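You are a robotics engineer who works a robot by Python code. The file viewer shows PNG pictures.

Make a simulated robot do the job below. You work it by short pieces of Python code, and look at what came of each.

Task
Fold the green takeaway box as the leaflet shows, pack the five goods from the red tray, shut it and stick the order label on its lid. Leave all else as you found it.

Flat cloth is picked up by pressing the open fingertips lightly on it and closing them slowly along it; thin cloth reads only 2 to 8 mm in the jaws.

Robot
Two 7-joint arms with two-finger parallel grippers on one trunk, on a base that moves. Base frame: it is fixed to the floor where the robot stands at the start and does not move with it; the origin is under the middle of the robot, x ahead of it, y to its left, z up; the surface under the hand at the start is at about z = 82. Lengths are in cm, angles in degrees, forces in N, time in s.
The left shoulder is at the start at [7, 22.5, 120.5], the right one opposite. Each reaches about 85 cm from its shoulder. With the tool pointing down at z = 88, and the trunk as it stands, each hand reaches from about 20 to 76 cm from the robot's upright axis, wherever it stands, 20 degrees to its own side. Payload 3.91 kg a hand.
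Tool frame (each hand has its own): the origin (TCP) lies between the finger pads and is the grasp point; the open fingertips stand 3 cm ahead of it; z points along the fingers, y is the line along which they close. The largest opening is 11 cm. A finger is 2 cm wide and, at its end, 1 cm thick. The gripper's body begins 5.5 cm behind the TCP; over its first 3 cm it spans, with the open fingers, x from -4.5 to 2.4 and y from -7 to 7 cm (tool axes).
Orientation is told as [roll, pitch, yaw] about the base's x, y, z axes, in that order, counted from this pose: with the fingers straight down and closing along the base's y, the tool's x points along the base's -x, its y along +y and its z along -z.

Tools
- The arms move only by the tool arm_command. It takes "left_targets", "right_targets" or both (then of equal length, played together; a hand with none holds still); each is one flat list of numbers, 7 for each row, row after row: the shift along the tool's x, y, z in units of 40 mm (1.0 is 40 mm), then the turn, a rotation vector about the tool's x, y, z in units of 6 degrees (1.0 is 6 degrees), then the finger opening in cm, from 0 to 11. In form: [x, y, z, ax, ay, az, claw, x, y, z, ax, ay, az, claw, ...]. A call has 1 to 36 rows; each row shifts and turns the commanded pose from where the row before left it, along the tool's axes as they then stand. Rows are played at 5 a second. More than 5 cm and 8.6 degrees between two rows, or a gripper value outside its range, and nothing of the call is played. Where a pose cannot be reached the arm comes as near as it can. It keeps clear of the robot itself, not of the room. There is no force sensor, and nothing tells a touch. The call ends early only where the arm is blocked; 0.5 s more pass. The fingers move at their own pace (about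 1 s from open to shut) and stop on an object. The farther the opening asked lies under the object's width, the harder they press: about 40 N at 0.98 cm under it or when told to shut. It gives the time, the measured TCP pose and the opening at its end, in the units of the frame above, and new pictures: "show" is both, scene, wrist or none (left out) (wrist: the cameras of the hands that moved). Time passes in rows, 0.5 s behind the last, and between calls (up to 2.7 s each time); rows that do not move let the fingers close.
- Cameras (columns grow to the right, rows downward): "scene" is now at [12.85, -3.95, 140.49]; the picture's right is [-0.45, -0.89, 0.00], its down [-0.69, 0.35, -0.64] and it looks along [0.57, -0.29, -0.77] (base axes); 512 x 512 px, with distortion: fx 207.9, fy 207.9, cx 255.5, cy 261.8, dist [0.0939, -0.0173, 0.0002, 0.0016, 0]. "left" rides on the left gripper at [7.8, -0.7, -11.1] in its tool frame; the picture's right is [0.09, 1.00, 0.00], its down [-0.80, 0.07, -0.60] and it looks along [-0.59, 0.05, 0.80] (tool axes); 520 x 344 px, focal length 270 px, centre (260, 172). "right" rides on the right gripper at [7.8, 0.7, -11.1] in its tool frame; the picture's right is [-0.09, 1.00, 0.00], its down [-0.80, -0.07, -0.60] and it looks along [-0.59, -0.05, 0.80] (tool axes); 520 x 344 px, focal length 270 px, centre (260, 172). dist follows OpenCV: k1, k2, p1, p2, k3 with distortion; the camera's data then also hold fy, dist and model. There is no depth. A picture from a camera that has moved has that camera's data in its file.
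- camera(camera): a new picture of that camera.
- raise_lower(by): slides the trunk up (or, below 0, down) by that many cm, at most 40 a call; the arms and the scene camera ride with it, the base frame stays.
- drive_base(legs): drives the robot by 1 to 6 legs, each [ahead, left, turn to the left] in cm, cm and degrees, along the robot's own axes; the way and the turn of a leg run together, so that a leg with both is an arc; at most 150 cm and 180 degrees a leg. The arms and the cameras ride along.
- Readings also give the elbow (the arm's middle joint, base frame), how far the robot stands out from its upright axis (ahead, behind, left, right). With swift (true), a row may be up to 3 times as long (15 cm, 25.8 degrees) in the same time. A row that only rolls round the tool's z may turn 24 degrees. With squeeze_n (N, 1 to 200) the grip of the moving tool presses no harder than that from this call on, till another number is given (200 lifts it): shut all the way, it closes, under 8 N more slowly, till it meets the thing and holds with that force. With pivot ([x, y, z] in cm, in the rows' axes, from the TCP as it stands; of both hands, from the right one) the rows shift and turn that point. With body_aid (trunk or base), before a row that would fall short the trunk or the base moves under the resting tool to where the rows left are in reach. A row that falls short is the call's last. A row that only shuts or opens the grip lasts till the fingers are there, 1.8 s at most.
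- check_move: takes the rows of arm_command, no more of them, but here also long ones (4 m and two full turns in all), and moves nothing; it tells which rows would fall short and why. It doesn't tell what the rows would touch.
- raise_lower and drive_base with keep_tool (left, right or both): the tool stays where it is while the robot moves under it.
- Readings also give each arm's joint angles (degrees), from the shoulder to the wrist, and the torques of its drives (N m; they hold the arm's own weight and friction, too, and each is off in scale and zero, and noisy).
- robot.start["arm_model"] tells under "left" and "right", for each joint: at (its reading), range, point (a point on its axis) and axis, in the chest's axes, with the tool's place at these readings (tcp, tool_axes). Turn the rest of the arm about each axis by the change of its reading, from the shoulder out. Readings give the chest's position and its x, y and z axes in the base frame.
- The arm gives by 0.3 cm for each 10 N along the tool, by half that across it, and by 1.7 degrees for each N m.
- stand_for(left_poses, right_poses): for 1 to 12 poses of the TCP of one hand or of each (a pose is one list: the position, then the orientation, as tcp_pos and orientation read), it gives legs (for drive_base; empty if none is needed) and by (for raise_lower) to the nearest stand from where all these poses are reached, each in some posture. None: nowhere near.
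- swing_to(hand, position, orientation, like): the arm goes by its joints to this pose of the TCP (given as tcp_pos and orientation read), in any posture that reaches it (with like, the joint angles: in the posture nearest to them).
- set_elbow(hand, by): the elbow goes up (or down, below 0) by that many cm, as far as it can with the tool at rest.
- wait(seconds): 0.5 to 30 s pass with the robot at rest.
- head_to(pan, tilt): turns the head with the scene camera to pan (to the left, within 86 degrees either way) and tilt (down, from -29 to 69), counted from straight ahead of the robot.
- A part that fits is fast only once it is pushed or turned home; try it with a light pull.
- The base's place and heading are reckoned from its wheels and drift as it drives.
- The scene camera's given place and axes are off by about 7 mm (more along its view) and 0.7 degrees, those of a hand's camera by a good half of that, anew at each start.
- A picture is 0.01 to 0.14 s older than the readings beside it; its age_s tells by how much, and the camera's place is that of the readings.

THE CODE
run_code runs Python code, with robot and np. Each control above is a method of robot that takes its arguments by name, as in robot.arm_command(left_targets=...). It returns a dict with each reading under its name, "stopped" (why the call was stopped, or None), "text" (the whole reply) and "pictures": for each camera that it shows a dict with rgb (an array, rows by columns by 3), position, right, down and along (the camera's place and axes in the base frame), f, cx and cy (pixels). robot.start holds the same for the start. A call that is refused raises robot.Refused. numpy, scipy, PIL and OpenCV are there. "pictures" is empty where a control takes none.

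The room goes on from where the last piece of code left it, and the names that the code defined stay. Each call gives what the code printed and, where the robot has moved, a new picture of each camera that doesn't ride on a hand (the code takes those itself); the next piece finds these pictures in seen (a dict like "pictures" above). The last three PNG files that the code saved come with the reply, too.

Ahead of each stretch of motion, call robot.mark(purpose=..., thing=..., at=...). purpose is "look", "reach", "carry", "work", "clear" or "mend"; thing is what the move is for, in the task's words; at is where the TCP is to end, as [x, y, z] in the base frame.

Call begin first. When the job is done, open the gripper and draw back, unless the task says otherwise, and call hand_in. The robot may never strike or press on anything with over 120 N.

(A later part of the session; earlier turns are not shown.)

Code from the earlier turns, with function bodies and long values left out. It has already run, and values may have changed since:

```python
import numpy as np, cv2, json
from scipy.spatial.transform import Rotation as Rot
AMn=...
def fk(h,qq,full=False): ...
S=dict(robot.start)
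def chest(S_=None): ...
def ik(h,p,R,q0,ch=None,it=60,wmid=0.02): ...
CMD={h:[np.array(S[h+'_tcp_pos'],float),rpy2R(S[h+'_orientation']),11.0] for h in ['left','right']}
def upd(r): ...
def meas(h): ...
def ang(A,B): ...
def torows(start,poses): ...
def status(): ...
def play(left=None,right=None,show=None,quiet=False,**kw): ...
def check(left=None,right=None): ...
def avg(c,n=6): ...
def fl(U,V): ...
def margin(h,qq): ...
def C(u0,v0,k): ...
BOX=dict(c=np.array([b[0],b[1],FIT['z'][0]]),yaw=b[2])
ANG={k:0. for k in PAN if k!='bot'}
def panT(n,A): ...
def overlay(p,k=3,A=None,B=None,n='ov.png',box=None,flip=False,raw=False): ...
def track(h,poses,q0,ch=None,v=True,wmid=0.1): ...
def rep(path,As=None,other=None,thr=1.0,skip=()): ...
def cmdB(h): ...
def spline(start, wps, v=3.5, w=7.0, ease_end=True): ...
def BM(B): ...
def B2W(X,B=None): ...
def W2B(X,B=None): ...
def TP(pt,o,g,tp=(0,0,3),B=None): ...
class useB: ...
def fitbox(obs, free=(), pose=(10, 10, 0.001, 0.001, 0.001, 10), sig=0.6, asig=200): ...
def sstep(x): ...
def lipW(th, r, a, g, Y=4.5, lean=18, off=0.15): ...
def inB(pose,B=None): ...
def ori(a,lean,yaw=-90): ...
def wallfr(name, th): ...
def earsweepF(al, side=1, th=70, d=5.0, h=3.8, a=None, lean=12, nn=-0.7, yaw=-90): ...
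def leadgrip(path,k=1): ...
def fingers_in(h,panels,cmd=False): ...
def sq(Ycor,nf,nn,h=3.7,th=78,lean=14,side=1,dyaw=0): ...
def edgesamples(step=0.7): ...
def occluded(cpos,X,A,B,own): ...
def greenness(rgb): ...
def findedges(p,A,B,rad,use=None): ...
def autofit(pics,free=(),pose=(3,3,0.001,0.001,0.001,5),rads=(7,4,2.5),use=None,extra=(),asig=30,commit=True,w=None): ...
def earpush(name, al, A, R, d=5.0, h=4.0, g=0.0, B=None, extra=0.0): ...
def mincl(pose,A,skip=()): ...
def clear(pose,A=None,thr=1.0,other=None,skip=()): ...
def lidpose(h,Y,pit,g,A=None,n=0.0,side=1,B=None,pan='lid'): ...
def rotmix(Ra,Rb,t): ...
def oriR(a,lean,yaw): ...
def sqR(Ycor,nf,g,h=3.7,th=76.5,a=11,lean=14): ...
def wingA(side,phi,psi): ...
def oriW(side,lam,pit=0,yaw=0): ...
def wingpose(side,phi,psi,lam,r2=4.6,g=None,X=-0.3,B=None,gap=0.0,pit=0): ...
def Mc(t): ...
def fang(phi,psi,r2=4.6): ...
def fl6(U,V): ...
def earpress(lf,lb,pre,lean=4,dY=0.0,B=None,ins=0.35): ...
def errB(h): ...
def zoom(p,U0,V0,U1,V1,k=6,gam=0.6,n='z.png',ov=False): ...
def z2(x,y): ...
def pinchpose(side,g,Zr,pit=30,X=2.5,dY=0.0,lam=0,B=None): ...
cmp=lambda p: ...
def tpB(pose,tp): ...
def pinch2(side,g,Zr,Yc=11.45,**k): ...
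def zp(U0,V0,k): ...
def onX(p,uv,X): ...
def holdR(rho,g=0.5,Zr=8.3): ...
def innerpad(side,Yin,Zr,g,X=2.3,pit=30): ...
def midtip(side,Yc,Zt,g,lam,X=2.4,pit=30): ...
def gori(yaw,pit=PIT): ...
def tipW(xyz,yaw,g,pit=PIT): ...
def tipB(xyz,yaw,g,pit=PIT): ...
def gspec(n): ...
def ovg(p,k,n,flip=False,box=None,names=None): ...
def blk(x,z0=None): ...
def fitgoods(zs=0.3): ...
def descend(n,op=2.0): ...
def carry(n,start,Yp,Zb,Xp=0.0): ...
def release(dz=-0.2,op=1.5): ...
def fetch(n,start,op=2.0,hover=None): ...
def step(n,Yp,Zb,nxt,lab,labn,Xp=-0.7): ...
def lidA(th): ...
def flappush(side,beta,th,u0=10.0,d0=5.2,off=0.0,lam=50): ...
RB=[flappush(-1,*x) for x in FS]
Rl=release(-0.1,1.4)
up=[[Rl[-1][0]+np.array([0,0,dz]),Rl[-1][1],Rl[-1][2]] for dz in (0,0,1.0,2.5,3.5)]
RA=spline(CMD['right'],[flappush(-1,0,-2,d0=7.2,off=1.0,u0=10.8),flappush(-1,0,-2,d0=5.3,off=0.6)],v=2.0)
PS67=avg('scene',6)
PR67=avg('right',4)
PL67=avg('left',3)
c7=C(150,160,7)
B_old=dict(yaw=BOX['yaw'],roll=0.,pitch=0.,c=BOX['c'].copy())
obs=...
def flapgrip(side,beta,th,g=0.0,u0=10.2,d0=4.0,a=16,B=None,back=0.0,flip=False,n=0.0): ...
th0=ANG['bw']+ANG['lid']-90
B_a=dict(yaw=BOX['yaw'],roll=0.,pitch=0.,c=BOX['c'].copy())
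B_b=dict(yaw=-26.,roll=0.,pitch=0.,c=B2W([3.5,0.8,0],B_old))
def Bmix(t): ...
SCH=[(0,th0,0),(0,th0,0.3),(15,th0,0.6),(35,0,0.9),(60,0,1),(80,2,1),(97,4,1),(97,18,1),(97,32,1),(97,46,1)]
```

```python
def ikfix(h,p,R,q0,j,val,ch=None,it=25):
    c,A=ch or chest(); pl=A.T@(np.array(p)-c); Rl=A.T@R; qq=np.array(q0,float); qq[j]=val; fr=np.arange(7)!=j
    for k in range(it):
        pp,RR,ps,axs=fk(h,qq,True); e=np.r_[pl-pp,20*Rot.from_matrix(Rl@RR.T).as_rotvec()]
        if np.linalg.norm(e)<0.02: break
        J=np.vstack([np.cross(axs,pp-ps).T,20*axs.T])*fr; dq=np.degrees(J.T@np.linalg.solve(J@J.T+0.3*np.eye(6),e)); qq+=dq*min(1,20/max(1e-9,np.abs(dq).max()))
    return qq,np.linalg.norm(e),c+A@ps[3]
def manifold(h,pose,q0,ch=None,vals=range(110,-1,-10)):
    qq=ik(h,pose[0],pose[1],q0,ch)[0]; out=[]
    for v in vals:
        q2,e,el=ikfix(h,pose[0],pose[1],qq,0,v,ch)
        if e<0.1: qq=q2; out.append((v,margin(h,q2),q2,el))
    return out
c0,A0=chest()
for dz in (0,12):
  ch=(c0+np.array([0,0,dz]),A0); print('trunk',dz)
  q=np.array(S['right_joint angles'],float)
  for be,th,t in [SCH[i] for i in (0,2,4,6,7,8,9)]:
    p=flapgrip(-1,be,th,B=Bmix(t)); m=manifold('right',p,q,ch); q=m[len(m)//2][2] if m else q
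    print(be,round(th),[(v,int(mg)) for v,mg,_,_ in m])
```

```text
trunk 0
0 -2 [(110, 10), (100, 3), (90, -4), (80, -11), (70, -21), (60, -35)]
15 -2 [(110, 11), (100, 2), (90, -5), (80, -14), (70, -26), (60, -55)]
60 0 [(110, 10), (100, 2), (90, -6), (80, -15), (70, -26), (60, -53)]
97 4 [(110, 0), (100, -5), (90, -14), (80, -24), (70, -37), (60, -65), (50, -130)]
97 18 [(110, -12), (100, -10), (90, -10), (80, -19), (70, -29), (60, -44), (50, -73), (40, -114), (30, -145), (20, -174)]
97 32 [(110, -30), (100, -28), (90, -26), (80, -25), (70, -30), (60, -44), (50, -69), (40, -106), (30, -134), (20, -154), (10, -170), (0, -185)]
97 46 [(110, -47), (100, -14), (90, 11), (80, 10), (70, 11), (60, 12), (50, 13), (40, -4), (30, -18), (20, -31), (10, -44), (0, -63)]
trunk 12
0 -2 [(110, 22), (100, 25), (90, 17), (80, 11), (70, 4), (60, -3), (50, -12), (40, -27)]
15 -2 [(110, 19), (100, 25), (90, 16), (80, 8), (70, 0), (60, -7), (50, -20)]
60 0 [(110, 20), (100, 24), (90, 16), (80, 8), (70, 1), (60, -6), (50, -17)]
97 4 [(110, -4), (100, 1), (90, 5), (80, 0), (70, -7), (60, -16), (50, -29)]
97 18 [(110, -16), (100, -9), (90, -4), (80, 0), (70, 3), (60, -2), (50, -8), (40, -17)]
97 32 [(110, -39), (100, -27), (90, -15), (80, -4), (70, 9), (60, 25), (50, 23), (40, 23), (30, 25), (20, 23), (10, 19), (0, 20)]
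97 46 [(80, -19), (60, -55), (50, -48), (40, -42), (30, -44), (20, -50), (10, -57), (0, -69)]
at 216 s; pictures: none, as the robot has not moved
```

```python
def sched(bmax=97,thm=45):
    out=[(0,th0,0)]
    for be,th,t in [(3,th0,0.14),(7,th0,0.3),(12,th0,0.46),(18,th0,0.62),(25,-1,0.78),(33,-1,0.9),(42,0,0.97),(51,0,1),(60,1,1),(69,2,1),(78,3,1),(86,5,1),(93,8,1),(bmax,13,1)]: out.append((be,th,t))
    out+=[(bmax,th,1) for th in np.linspace(13,thm,6)[1:]]
    return out
def test(dz,h,side,dx=0,**k):
    sh=np.array([0,0,-dz])+BM(B_b)@[dx,0,0]
    ps=[flapgrip(side,be,th,B=Bmix(t),**k) for be,th,t in sched()]
    ps=[[p[0]+sh,p[1],0] for p in ps]
    return robot.check_move(**{h+'_targets':torows(CMD[h],ps)})['text'][:150]
for dz in (10,16,22):
    for dx in (0,6):
        for a in (16,):
            print(dz,dx,a,'L',test(dz,'left',1,dx,a=a)); print('       R',test(dz,'right',-1,dx,a=a))
```

```text
10 0 16 L every row is in reach
       R every row is in reach
10 6 16 L every row is in reach
       R every row is in reach
16 0 16 L every row is in reach
       R every row is in reach
16 6 16 L left hand would fall short: row 1 (row 1: joint 3 at its end (1 is at the shoulder); short by 0.8 cm and 1.0 degrees; another posture of the arm reach
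       R right hand would fall short: row 15, 16, 17, 18, 19, 20 (row 15: the arm would meet the other arm; short by 0.3 cm and 2.0 degrees; another posture of
22 0 16 L every row is in reach
       R every row is in reach
22 6 16 L left hand would fall short: row 1, 2 (row 1: joint 3 at its end (1 is at the shoulder); short by 2.0 cm and 2.0 degrees; another posture of the arm re
       R every row is in reach
at 216 s; pictures: scene
```

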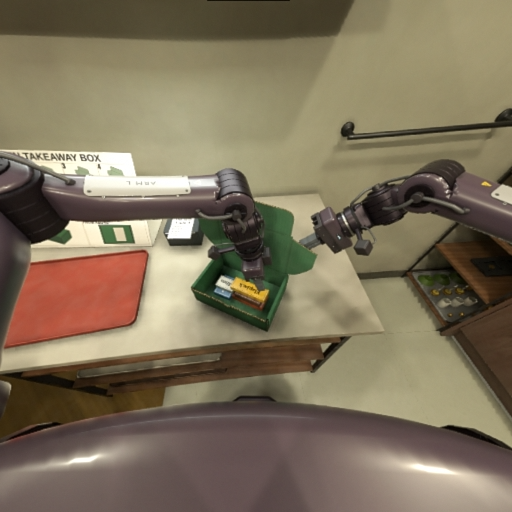

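```python
DZ=14
M=BM(BOX)
def shift(p,v,g=None): return [p[0]+BM(BOX)@np.array(v,float),p[1],p[2] if g is None else g]
aL=CMD['left']; aR=CMD['right']
L1=[shift(aL,[-1.0,0.8,0.5],4.5),shift(aL,[-2.2,2.5,1.0],3.5)]; R1=[shift(aR,[0.8,-0.6,0]),shift(aR,[1.4,-2.0,0])]
sL=shift(L1[-1],[0,0,DZ]); sR=shift(R1[-1],[0,0,DZ])
GK=dict(u0=10.2,d0=4.0,a=14)
pL=flapgrip(1,0,th0,2.4,back=5.0,**GK); pR=flapgrip(-1,0,th0,2.4,back=5.0,**GK)
RLa=M.T@sL[1]; RLb=M.T@pL[1]; RRa=M.T@sR[1]; RRb=M.T@pR[1]
L2=spline(sL,[TP([0,8,23],rotmix(RLa,RLb,0.5),2.8,(0,0,3.05)),TP([2.5,16,24.3],rotmix(RLa,RLb,0.9),2.4,(0,0,3.05)),shift(pL,[-1.0,0.5,0.8]),pL],v=4,w=7)
R2=spline(sR,[TP([10,-16.5,28],rotmix(RRa,RRb,0.5),1.5,(0,0,3.05)),pR],v=3,w=7.5)
print(len(L2),len(R2),ang(RRa,RRb)); print(tpB(sL,(0,0,3.05)),tpB(sR,(0,0,3.05)),tpB(pL,(0,0,3.05)))
print('L');rep(L1+[shift(L1[-1],[0,0,z]) for z in (5,10,14)]+L2,thr=1.5); print('R');rep(R1+[shift(R1[-1],[0,0,z]) for z in (5,10,14)]+R2,thr=1.5)
ch=(c0+np.array([0,0,DZ]),A0)
for h,side,pp in (('left',1,L2),('right',-1,R2)):
    ps=pp+[flapgrip(side,be,th,B=Bmix(t),**GK) for be,th,t in sched(95,44)]
    o=track(h,ps,S[h+'_joint angles'],ch,v=False)
    for qq,e,a_e in o[len(pp)-1::2]+o[-1:]: print(np.round(qq).astype(int),round(e,1),round(margin(h,qq)))
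LL=L1+[shift(p,[0,0,-DZ]) for p in L2+[L2[-1]]*(len(R2)-len(L2))+[flapgrip(1,be,th,B=Bmix(t),**GK) for be,th,t in sched(95,44)]]
RR=R1+[shift(p,[0,0,-DZ]) for p in R2+[R2[-1]]*(len(L2)-len(R2))+[flapgrip(-1,be,th,B=Bmix(t),**GK) for be,th,t in sched(95,44)]]
print(len(LL),len(RR)); check(left=LL[-36:],right=RR[-36:])
```

```text
8 12 74.62961493786014
[ 0.3  -2.67 22.59] [ 10.58 -13.11  30.64] [ 8.19 15.99 22.64]
L
  0 body/lid -0.1, body/tuck 0.6
  1 body/lid 1.0
  2 body/lid 1.2, body/tuck 1.2
  3 body/tuck 1.3
R
  0 f+/lid 1.1, f+/dR 0.7, f-/dR 1.0
  1 f+/dR 1.3
[ 102   16 -123   53  -71   41   14] 0.0 13
[  95   20 -116   56  -68   31   22] 0.0 16
[  93   28 -109   67  -68   21   40] 0.0 16
[  91   37 -103   80  -66   10   65] 0.0 18
[ 88  41 -99  90 -66  -1  91] 0.0 18
[ 87  41 -98  96 -67 -10 114] 0.0 17
[ 85  38 -96  99 -70 -18 137] 0.0 14
[ 82  36 -95 103 -73 -28 157] 0.0 11
[ 73  40 -92 112 -69 -48 159] 0.0 13
[ 62  47 -97 119 -34 -69 132] 0.0 25
[  86   29 -146  117   18  -78  124] 0.0 1
[  86   29 -146  117   18  -78  124] 0.0 1
[ 100   49 -105  110  -67    6   87] 0.0 17
[  92   45 -105  103  -63    3   82] 0.0 21
[  91   41 -103   95  -64    4   80] 0.0 20
[  91   39 -102   90  -65    3   83] 0.0 19
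[  89   37 -100   91  -65   -2   96] 0.0 19
[ 88  36 -98  95 -67 -10 116] 0.0 17
[ 86  34 -97  97 -71 -18 139] 0.0 13
[ 83  31 -96 101 -74 -28 160] 0.0 10
[ 74  34 -93 109 -72 -49 163] 0.0 9
[ 61  41 -94 116 -42 -71 138] 0.0 28
[  83   27 -138  116    3  -80  133] 0.0 9
[  83   27 -138  116    3  -80  133] 0.0 9
34 34
every row is in reach
at 216 s; pictures: scene
```

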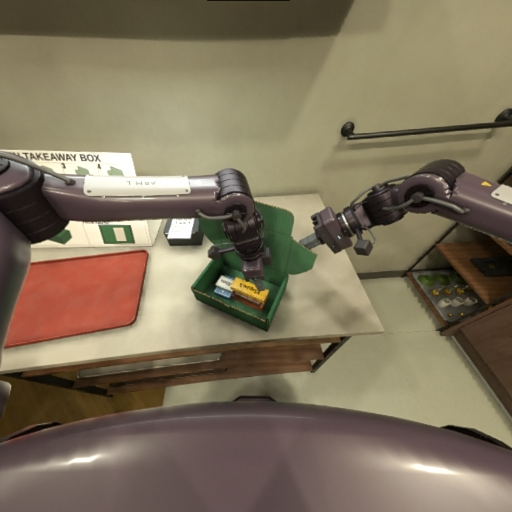

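```python
robot.mark(purpose='mend',thing="lid's flaps of the green takeaway box (go to grip both, as the box turned when one was pushed)",at=[float(x) for x in pR[0]])
play(left=L1,right=R1,quiet=True)
z_before=S['chest position'][2]; e0={h:meas(h)[0]-CMD[h][0] for h in CMD}
r=upd(robot.raise_lower(by=DZ)); print(r['stopped'],S['chest position'][2]-z_before)
for h in ('left','right'): CMD[h][0]=CMD[h][0]+[0,0,DZ]
status(); print(e0)
if max(np.abs(meas(h)[0]-CMD[h][0]).max() for h in ('left','right'))<0.6:
    L2=L2[:1]*0+L2
    r=play(left=L2,right=R2)
    PS68=avg('scene',6); PR68=avg('right',4); PL68=avg('left',4)
    overlay(PS68,k=7,box=(150,190,370,380),n='a.png'); overlay(PR68,k=3,flip=True,n='b.png'); overlay(PL68,k=3,flip=True,n='c.png')
```

```text
None 13.730000000000004
left [ 41.68 -26.32 107.67] [   0.3  -11.9 -115.7] gap 3.54 err [ 0.12 -0.31 -0.16] 0.3 q [98.0, 25.9, -101.6, 102.4, -68.8, 7.3, 78.1]
right [ 38.67 -43.36 114.63] [ 50.    0.  -25.4] gap 0.0 err [ 0.04 -0.12 -0.22] 0.2 q [89.7, 62.2, -92.3, 100.4, -51.7, 36.8, 139.6]
{'left': array([ 0.15, -0.16, -0.11]), 'right': array([-0.14,  0.16, -0.02])}
left [ 61.51 -20.68 107.83] [  -1.6  -13.7 -140.5] gap 2.41 err [ 0.11 -0.08 -0.02] 0.5 q [102.8, 17.7, -121.8, 56.1, -70.5, 39.0, 15.6]
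right [ 35.43 -41.49 107.67] [  2.2 -13.9  38.4] gap 2.42 err [ 0.05  0.13 -0.18] 0.2 q [102.9, 49.1, -107.9, 111.5, -65.5, 7.4, 88.2]
at 223 s; pictures: scene, a.png, b.png, c.png
```

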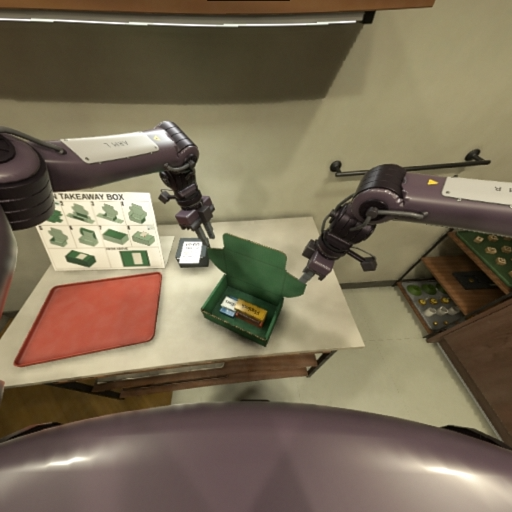

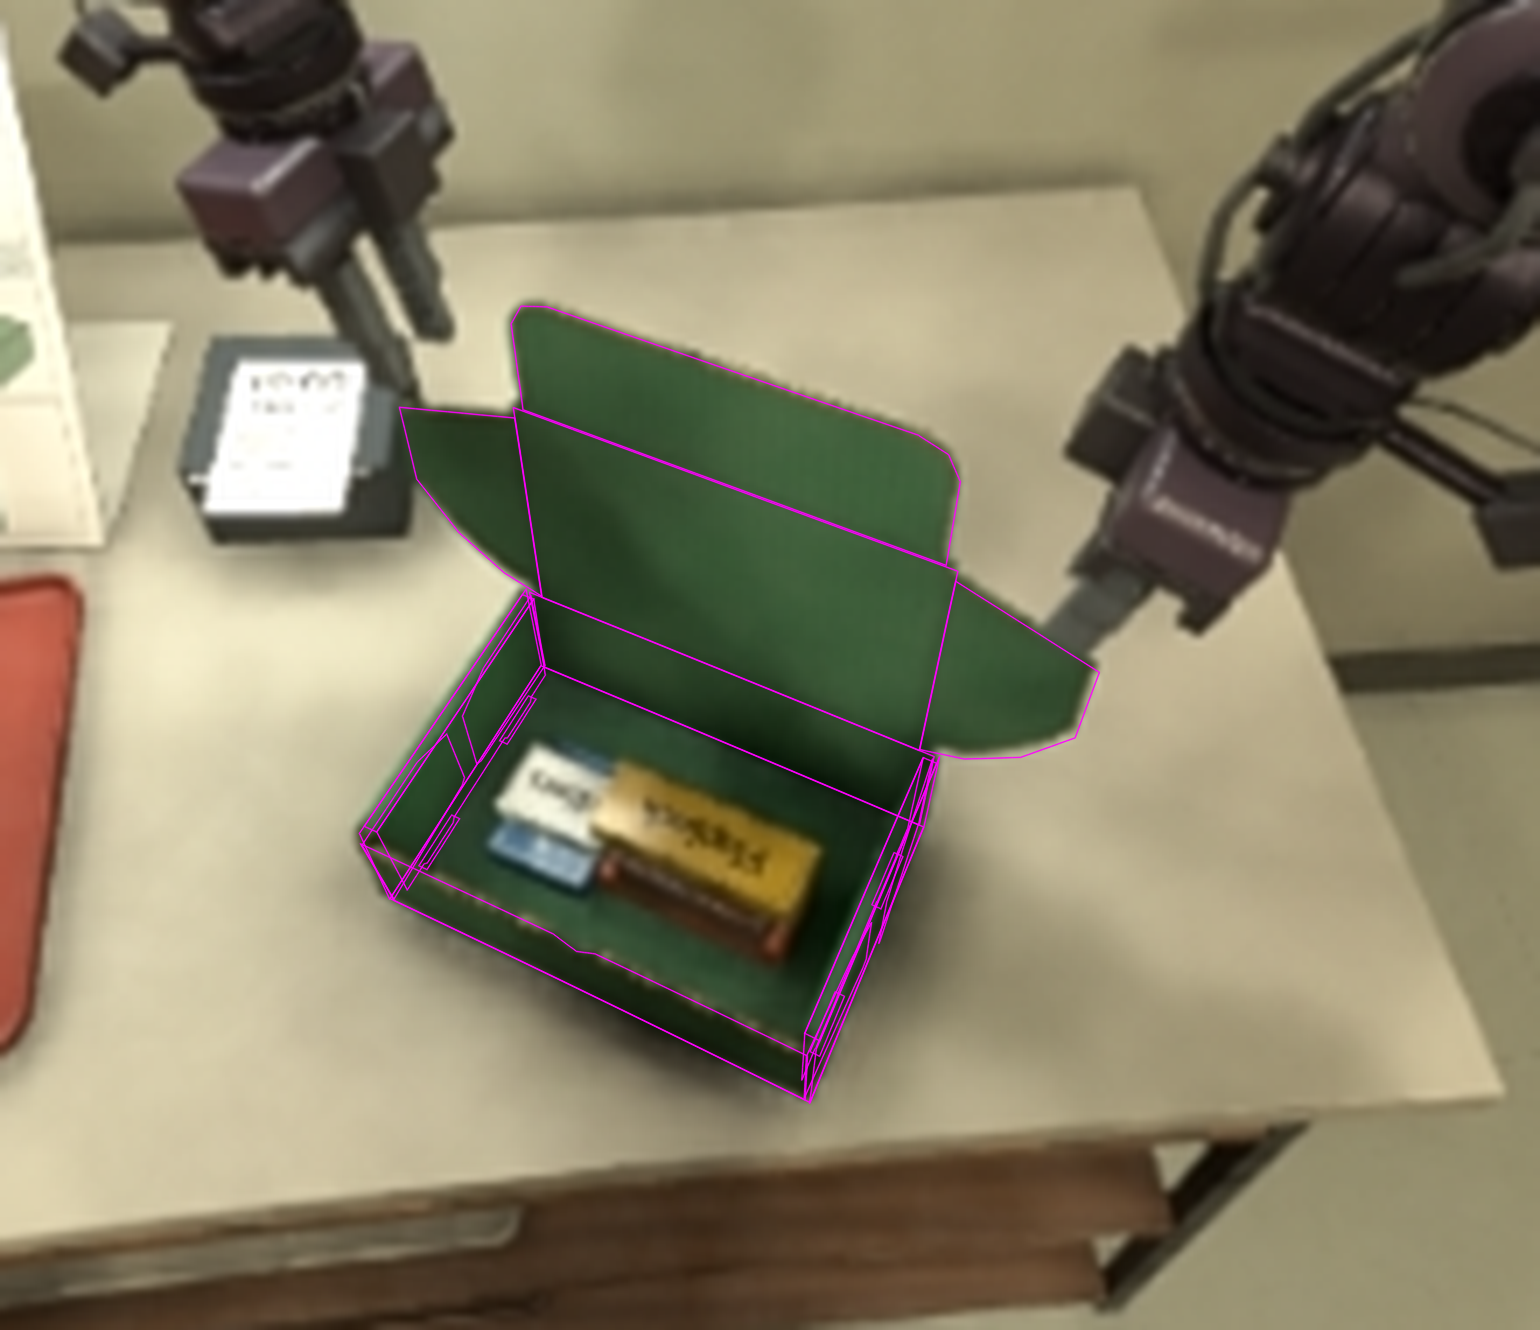

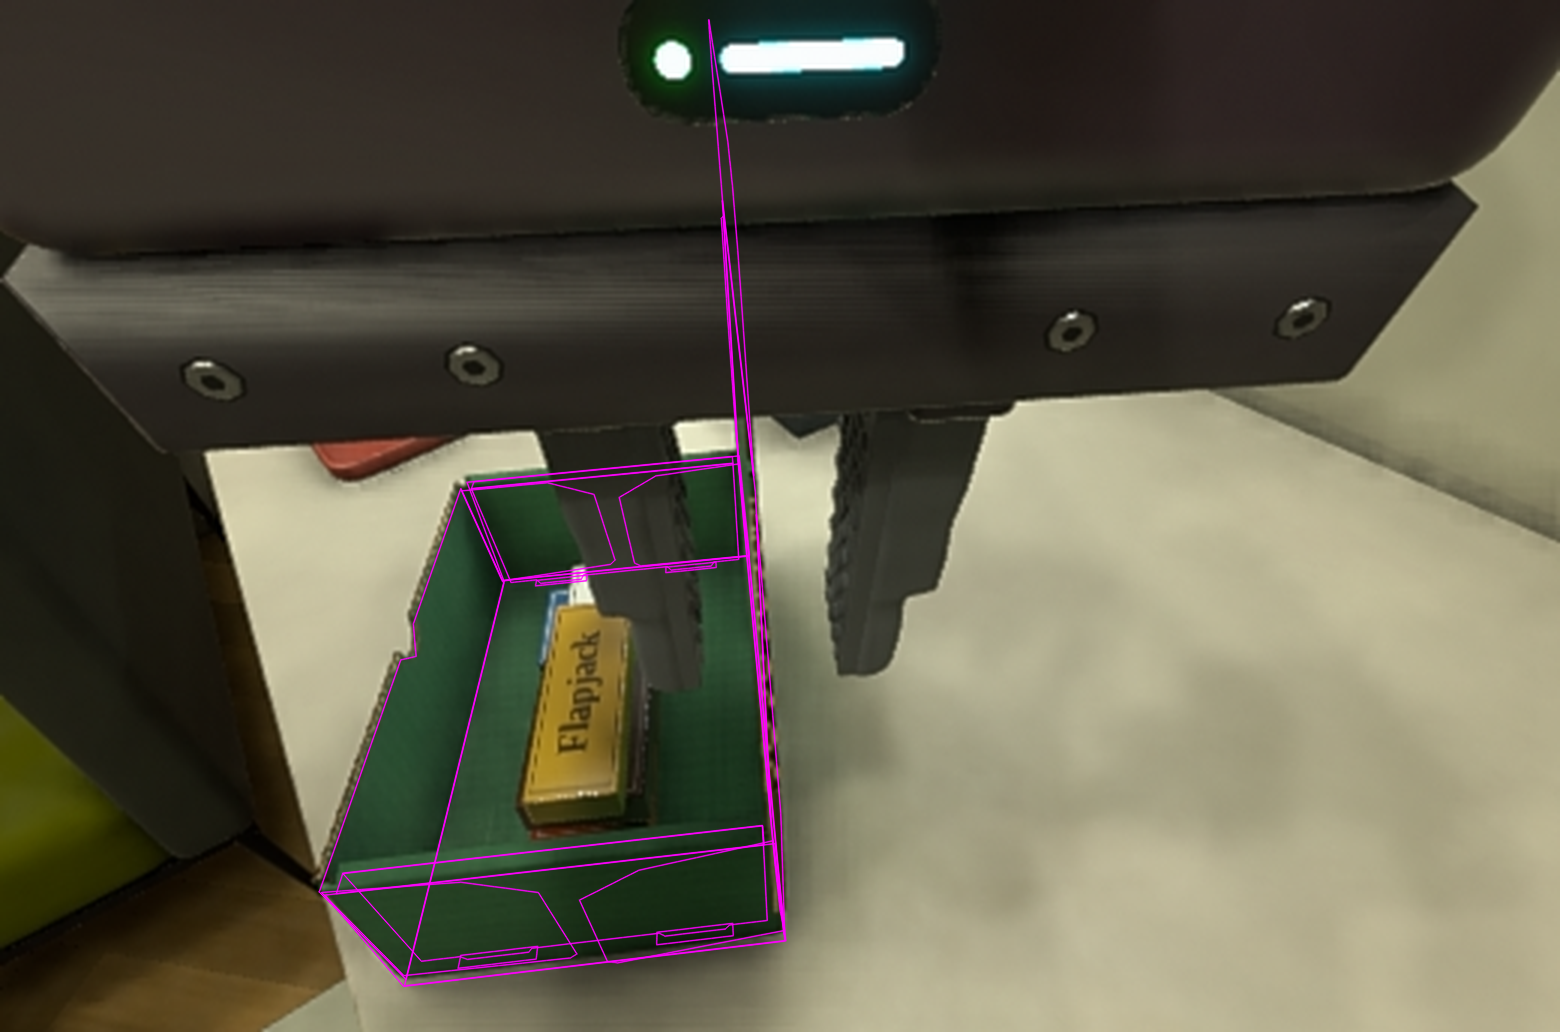

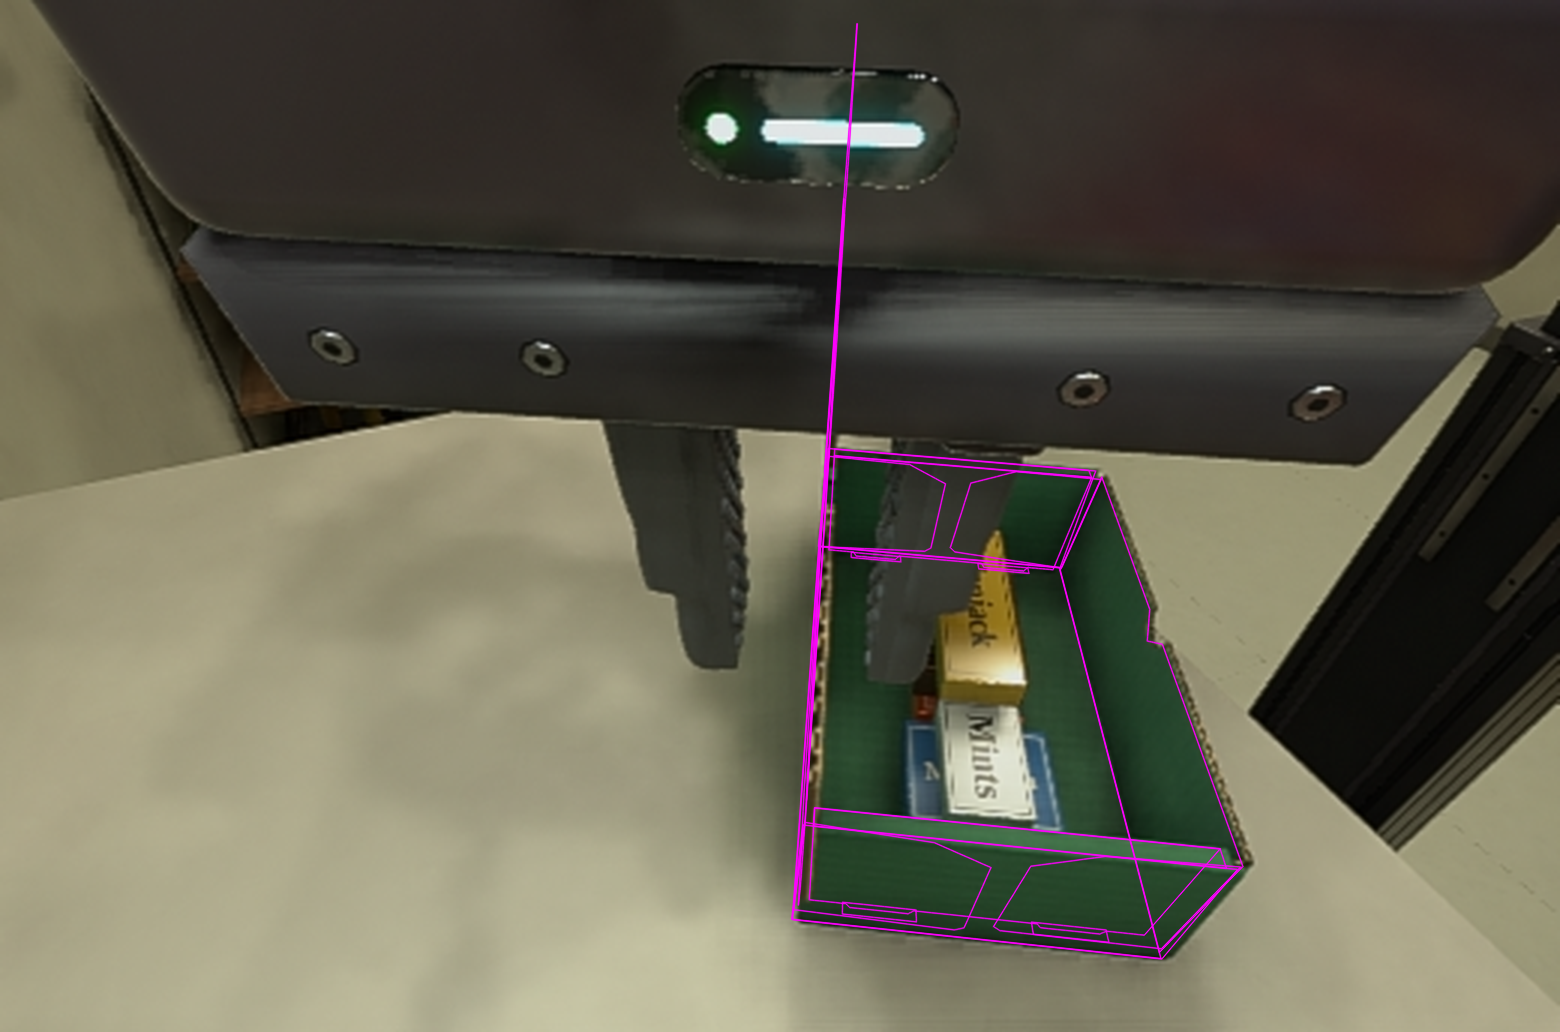

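```python
autofit([PS68,PR68,PL68],free=['lid','bw','fw','dL','dR'],asig=1.5,pose=(1,1,0.1,0.05,0.05,2),rads=(3,2.5))
print(BOX['c']); BOX.update(roll=0.,pitch=0.); BOX['c'][2]=82.25
B_a=dict(yaw=BOX['yaw'],roll=0.,pitch=0.,c=BOX['c'].copy()); th0=ANG['bw']+ANG['lid']-90; print(th0)
ANG.update(dL=0,dR=0)
LP=[flapgrip(1,0,th0,g,back=b,**GK) for b,g in ((3.3,2.2),(1.2,1.8),(0,1.4),(0,0))]
RP=[flapgrip(-1,0,th0,g,back=b,**GK) for b,g in ((3.3,2.2),(1.2,1.8),(0,1.4),(0,0))]
robot.mark(purpose='reach',thing="lid's two flaps of the green takeaway box",at=[float(x) for x in RP[-1][0]])
r=play(left=LP,right=RP); print(errB('left'),errB('right'))
PS69=avg('scene',6); PR69=avg('right',4); PL69=avg('left',4)
overlay(PR69,k=3,flip=True,n='b.png'); overlay(PL69,k=3,flip=True,n='c.png')
```

```text
shift [-0.09  0.18  0.3   0.05  0.01  0.07] sd [0.04 0.02 0.04 0.1  0.05 0.16] {'lid': (-0.6, 1.2), 'bw': (89.6, 0.9), 'fw': (88.6, 0.4), 'dL': (-0.5, 1.5), 'dR': (-0.9, 1.9)} med res 0.28 {'s:dL': 18, 's:dR': 26, 's:bot': 21, 's:fw': 4, 's:bw': 2, 's:oL': 21, 's:eFL': 3, 's:sR': 11, 's:sL': 22, 's:lid': 9, 's:iL': 21, 's:tuck': 43, 'r:bot': 18, 'r:eBL': 3, 'r:fw': 27, 'r:eFR': 1, 'r:oL': 12, 'r:oR': 16, 'r:eFL': 1, 'r:sR': 1, 'r:sL': 10, 'r:iL': 13, 'l:eBR': 4, 'l:bot': 21, 'l:eBL': 6, 'l:fw': 22, 'l:iR': 14, 'l:oL': 33, 'l:oR': 10, 'l:eFL': 6, 'l:sR': 11, 'l:sL': 5, 'l:iL': 4}
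[ 43.26 -24.49  82.55]
-1.035024461831128
left [ 60.39 -21.07 102.94] [  -1.   -13.7 -140.8] gap 0.19 err [ 0.04 -0.14 -0.07] 0.3 q [97.6, 18.9, -120.0, 58.2, -65.9, 33.6, 18.1]
right [ 36.18 -40.39 102.99] [  1.2 -13.9  38.5] gap 0.18 err [-0.05  0.07 -0.02] 0.3 q [98.0, 45.5, -111.0, 109.1, -59.8, 1.8, 87.9]
[ 0.13 -0.06 -0.07] [-0.09  0.01 -0.02]
at 224 s; pictures: scene, b.png, c.png
```

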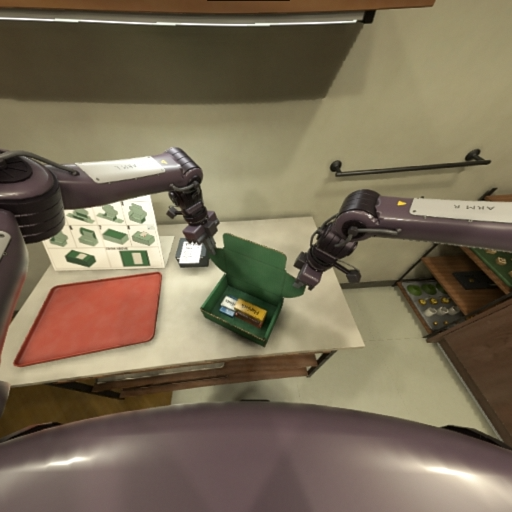

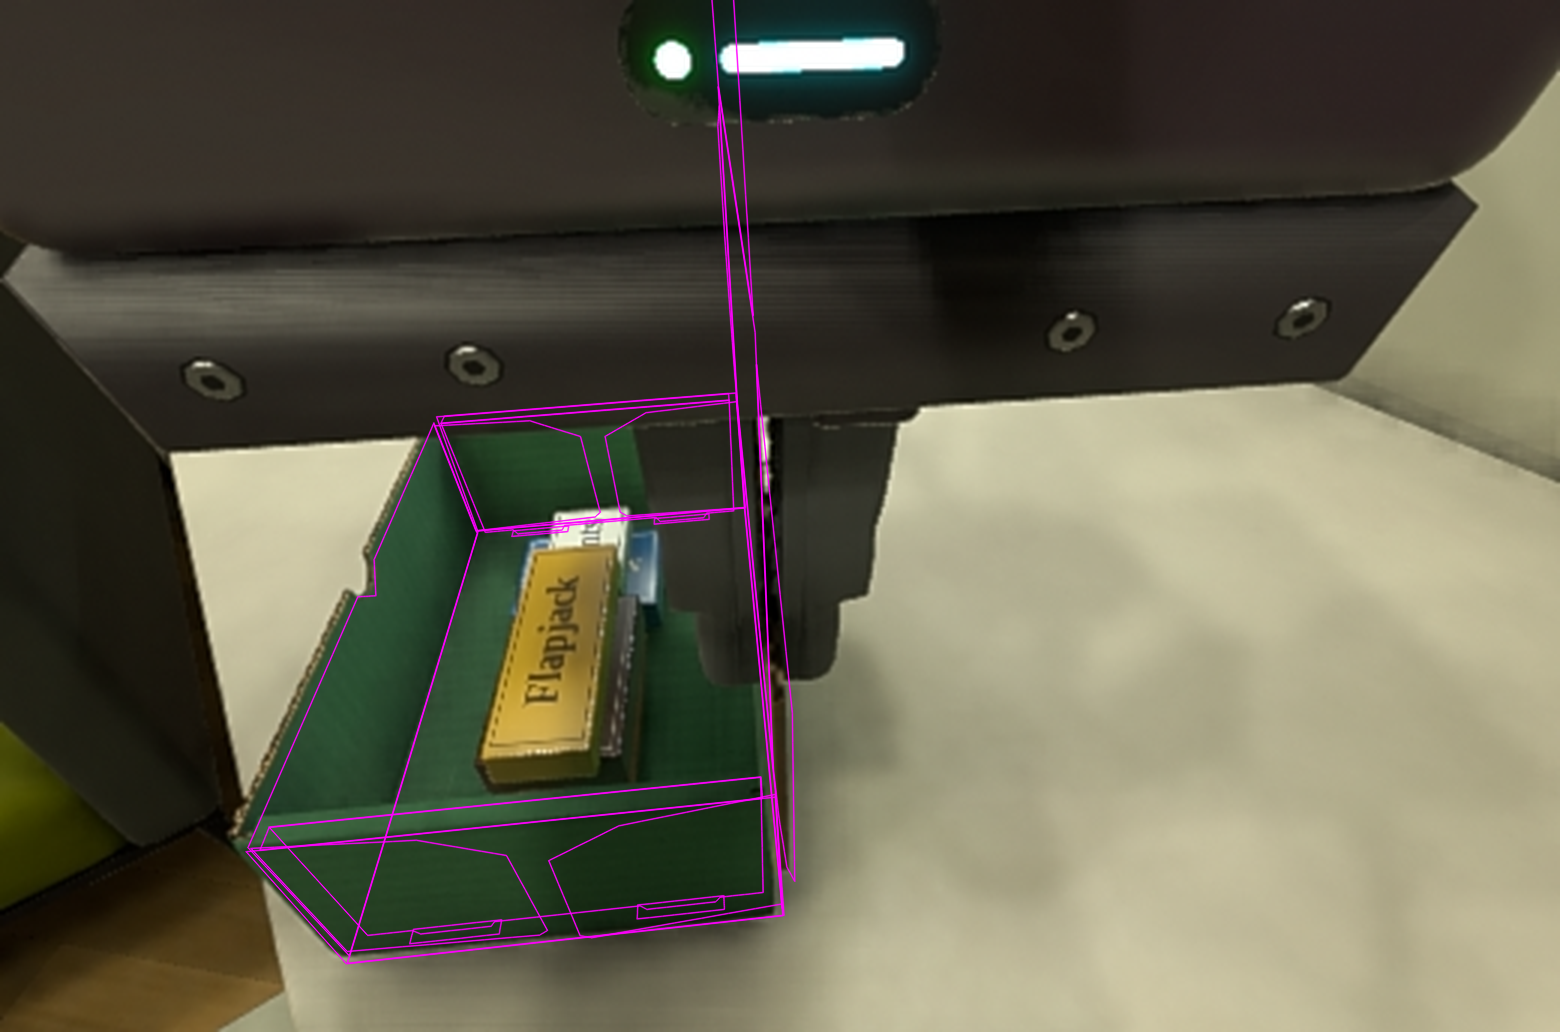

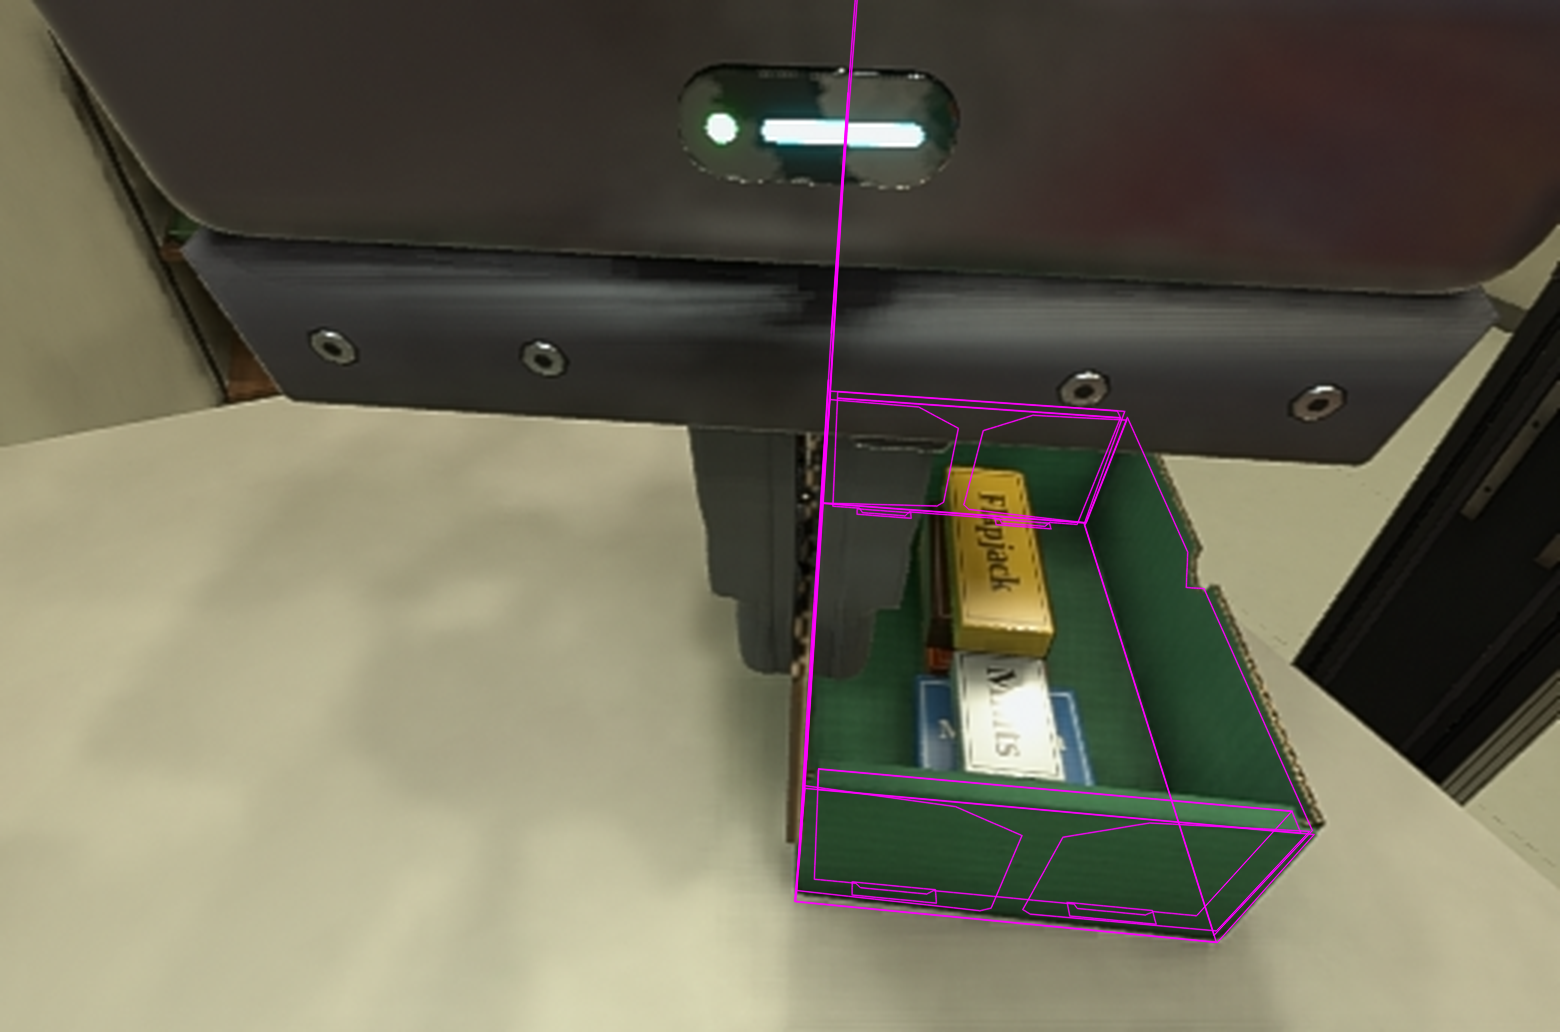

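```python
SC=sched(96,44)[1:]
LP=[flapgrip(1,be,th,B=Bmix(t),**GK) for be,th,t in SC]; RP=[flapgrip(-1,be,th,B=Bmix(t),**GK) for be,th,t in SC]
for P_,h in ((LP,'left'),(RP,'right')):
    pp=[CMD[h]]+P_; print([(round(float(np.linalg.norm(b_[0]-a0[0])),1),round(float(ang(a0[1],b_[1])),1)) for a0,b_ in zip(pp,pp[1:])])
```

```text
[(0.6, 6.5), (0.7, 8.0), (0.8, 9.0), (0.8, 10.0), (0.9, 11.0), (0.9, 11.0), (1.1, 10.8), (0.8, 9.7), (0.9, 9.1), (0.9, 9.1), (0.8, 9.1), (0.9, 8.2), (0.9, 7.6), (1.2, 5.8), (1.5, 6.2), (1.5, 6.2), (1.5, 6.2), (1.5, 6.2), (1.5, 6.2)]
[(1.4, 0.5), (1.6, 0.1), (1.5, 1.0), (1.4, 2.0), (1.3, 3.0), (0.8, 5.0), (0.4, 7.3), (0.6, 8.3), (0.9, 9.1), (0.9, 9.1), (0.8, 9.1), (0.9, 8.2), (0.9, 7.6), (1.2, 5.8), (1.5, 6.2), (1.5, 6.2), (1.5, 6.2), (1.5, 6.2), (1.5, 6.2)]
at 224 s; pictures: none, as the robot has not moved
```

```python
SA=np.array(sched(96,44),float)
def resamp(i0,i1,wmax=7.6):
    s=np.linspace(i0,i1,400); V=np.array([np.interp(s,np.arange(len(SA)),SA[:,k]) for k in range(3)]).T
    Rs=[[flapgrip(sd,be,th,B=Bmix(t),**GK)[1] for be,th,t in V[::8]] for sd in (1,-1)]
    dd=np.r_[0,np.cumsum([max(ang(R_[i],R_[i+1]) for R_ in Rs) for i in range(len(Rs[0])-1)])]; dd=np.interp(np.arange(400),np.arange(0,400,8),dd); dd[392:]=dd[392]+(dd[392]-dd[384])*np.arange(8)/8
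    n=int(np.ceil(dd[-1]/wmax))+1; wt=np.ones(n); wt[0]=0.5; wt[-1]=0.5
    return [V[min(399,np.searchsorted(dd,x))] for x in np.cumsum(wt)/wt.sum()*dd[-1]]
V1=resamp(0,13); V2=resamp(13,len(SA)-1,6.5); print(np.round(V1,1).tolist(),np.round(V2,1).tolist())
mk=lambda V,sd:[flapgrip(sd,be,th,B=Bmix(t),**GK) for be,th,t in V]
r=check(left=mk(V1+V2,1),right=mk(V1+V2,-1))
if 'every row' in r['text']:
    robot.mark(purpose='work',thing="lid's two flaps of the green takeaway box (fold in)",at=[float(x) for x in mk(V1,-1)[-1][0]])
    r=play(left=mk(V1,1),right=mk(V1,-1))
    BOX.update(Bmix(1)); be,th,_=V1[-1]; ANG.update(dL=be,dR=be,lid=lidA(th)); print(errB('left'),errB('right'))
    PS70=avg('scene',6); PR70=avg('right',4); PL70=avg('left',4)
    overlay(PS70,k=7,box=(150,190,370,380),n='a.png'); overlay(PR70,k=3,flip=True,n='b.png'); overlay(PL70,k=3,flip=True,n='c.png')
```

```text
[[1.8, -1.0, 0.1], [5.4, -1.0, 0.2], [9.4, -1.0, 0.4], [13.5, -1.0, 0.5], [18.1, -1.0, 0.6], [22.8, -1.0, 0.7], [28.0, -1.0, 0.8], [33.5, -0.9, 0.9], [39.7, -0.3, 1.0], [46.2, 0.0, 1.0], [53.2, 0.2, 1.0], [60.5, 1.1, 1.0], [68.1, 1.9, 1.0], [75.5, 2.7, 1.0], [82.8, 4.2, 1.0], [89.8, 6.6, 1.0], [93.0, 8.0, 1.0]] [[94.6, 10.6, 1.0], [96.0, 16.4, 1.0], [96.0, 22.6, 1.0], [96.0, 28.7, 1.0], [96.0, 34.9, 1.0], [96.0, 41.0, 1.0], [96.0, 44.0, 1.0]]
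every row is in reach
left [ 51.65 -19.91 102.23] [ -0.3 -22.3 -22.9] gap 0.15 err [ 0.11 -0.06  0.01] 0.3 q [87.0, 35.4, -99.1, 104.5, -72.2, -26.2, 159.8]
right [ 42.27 -38.71 102.18] [  0.4 -22.2 -29.2] gap 0.18 err [-0.03  0.07 -0.04] 0.2 q [91.8, 29.5, -105.0, 103.1, -69.9, -23.3, 165.0]
[ 0.13 -0.01  0.01] [-0.06  0.05 -0.04]
at 228 s; pictures: scene, a.png, b.png, c.png
```

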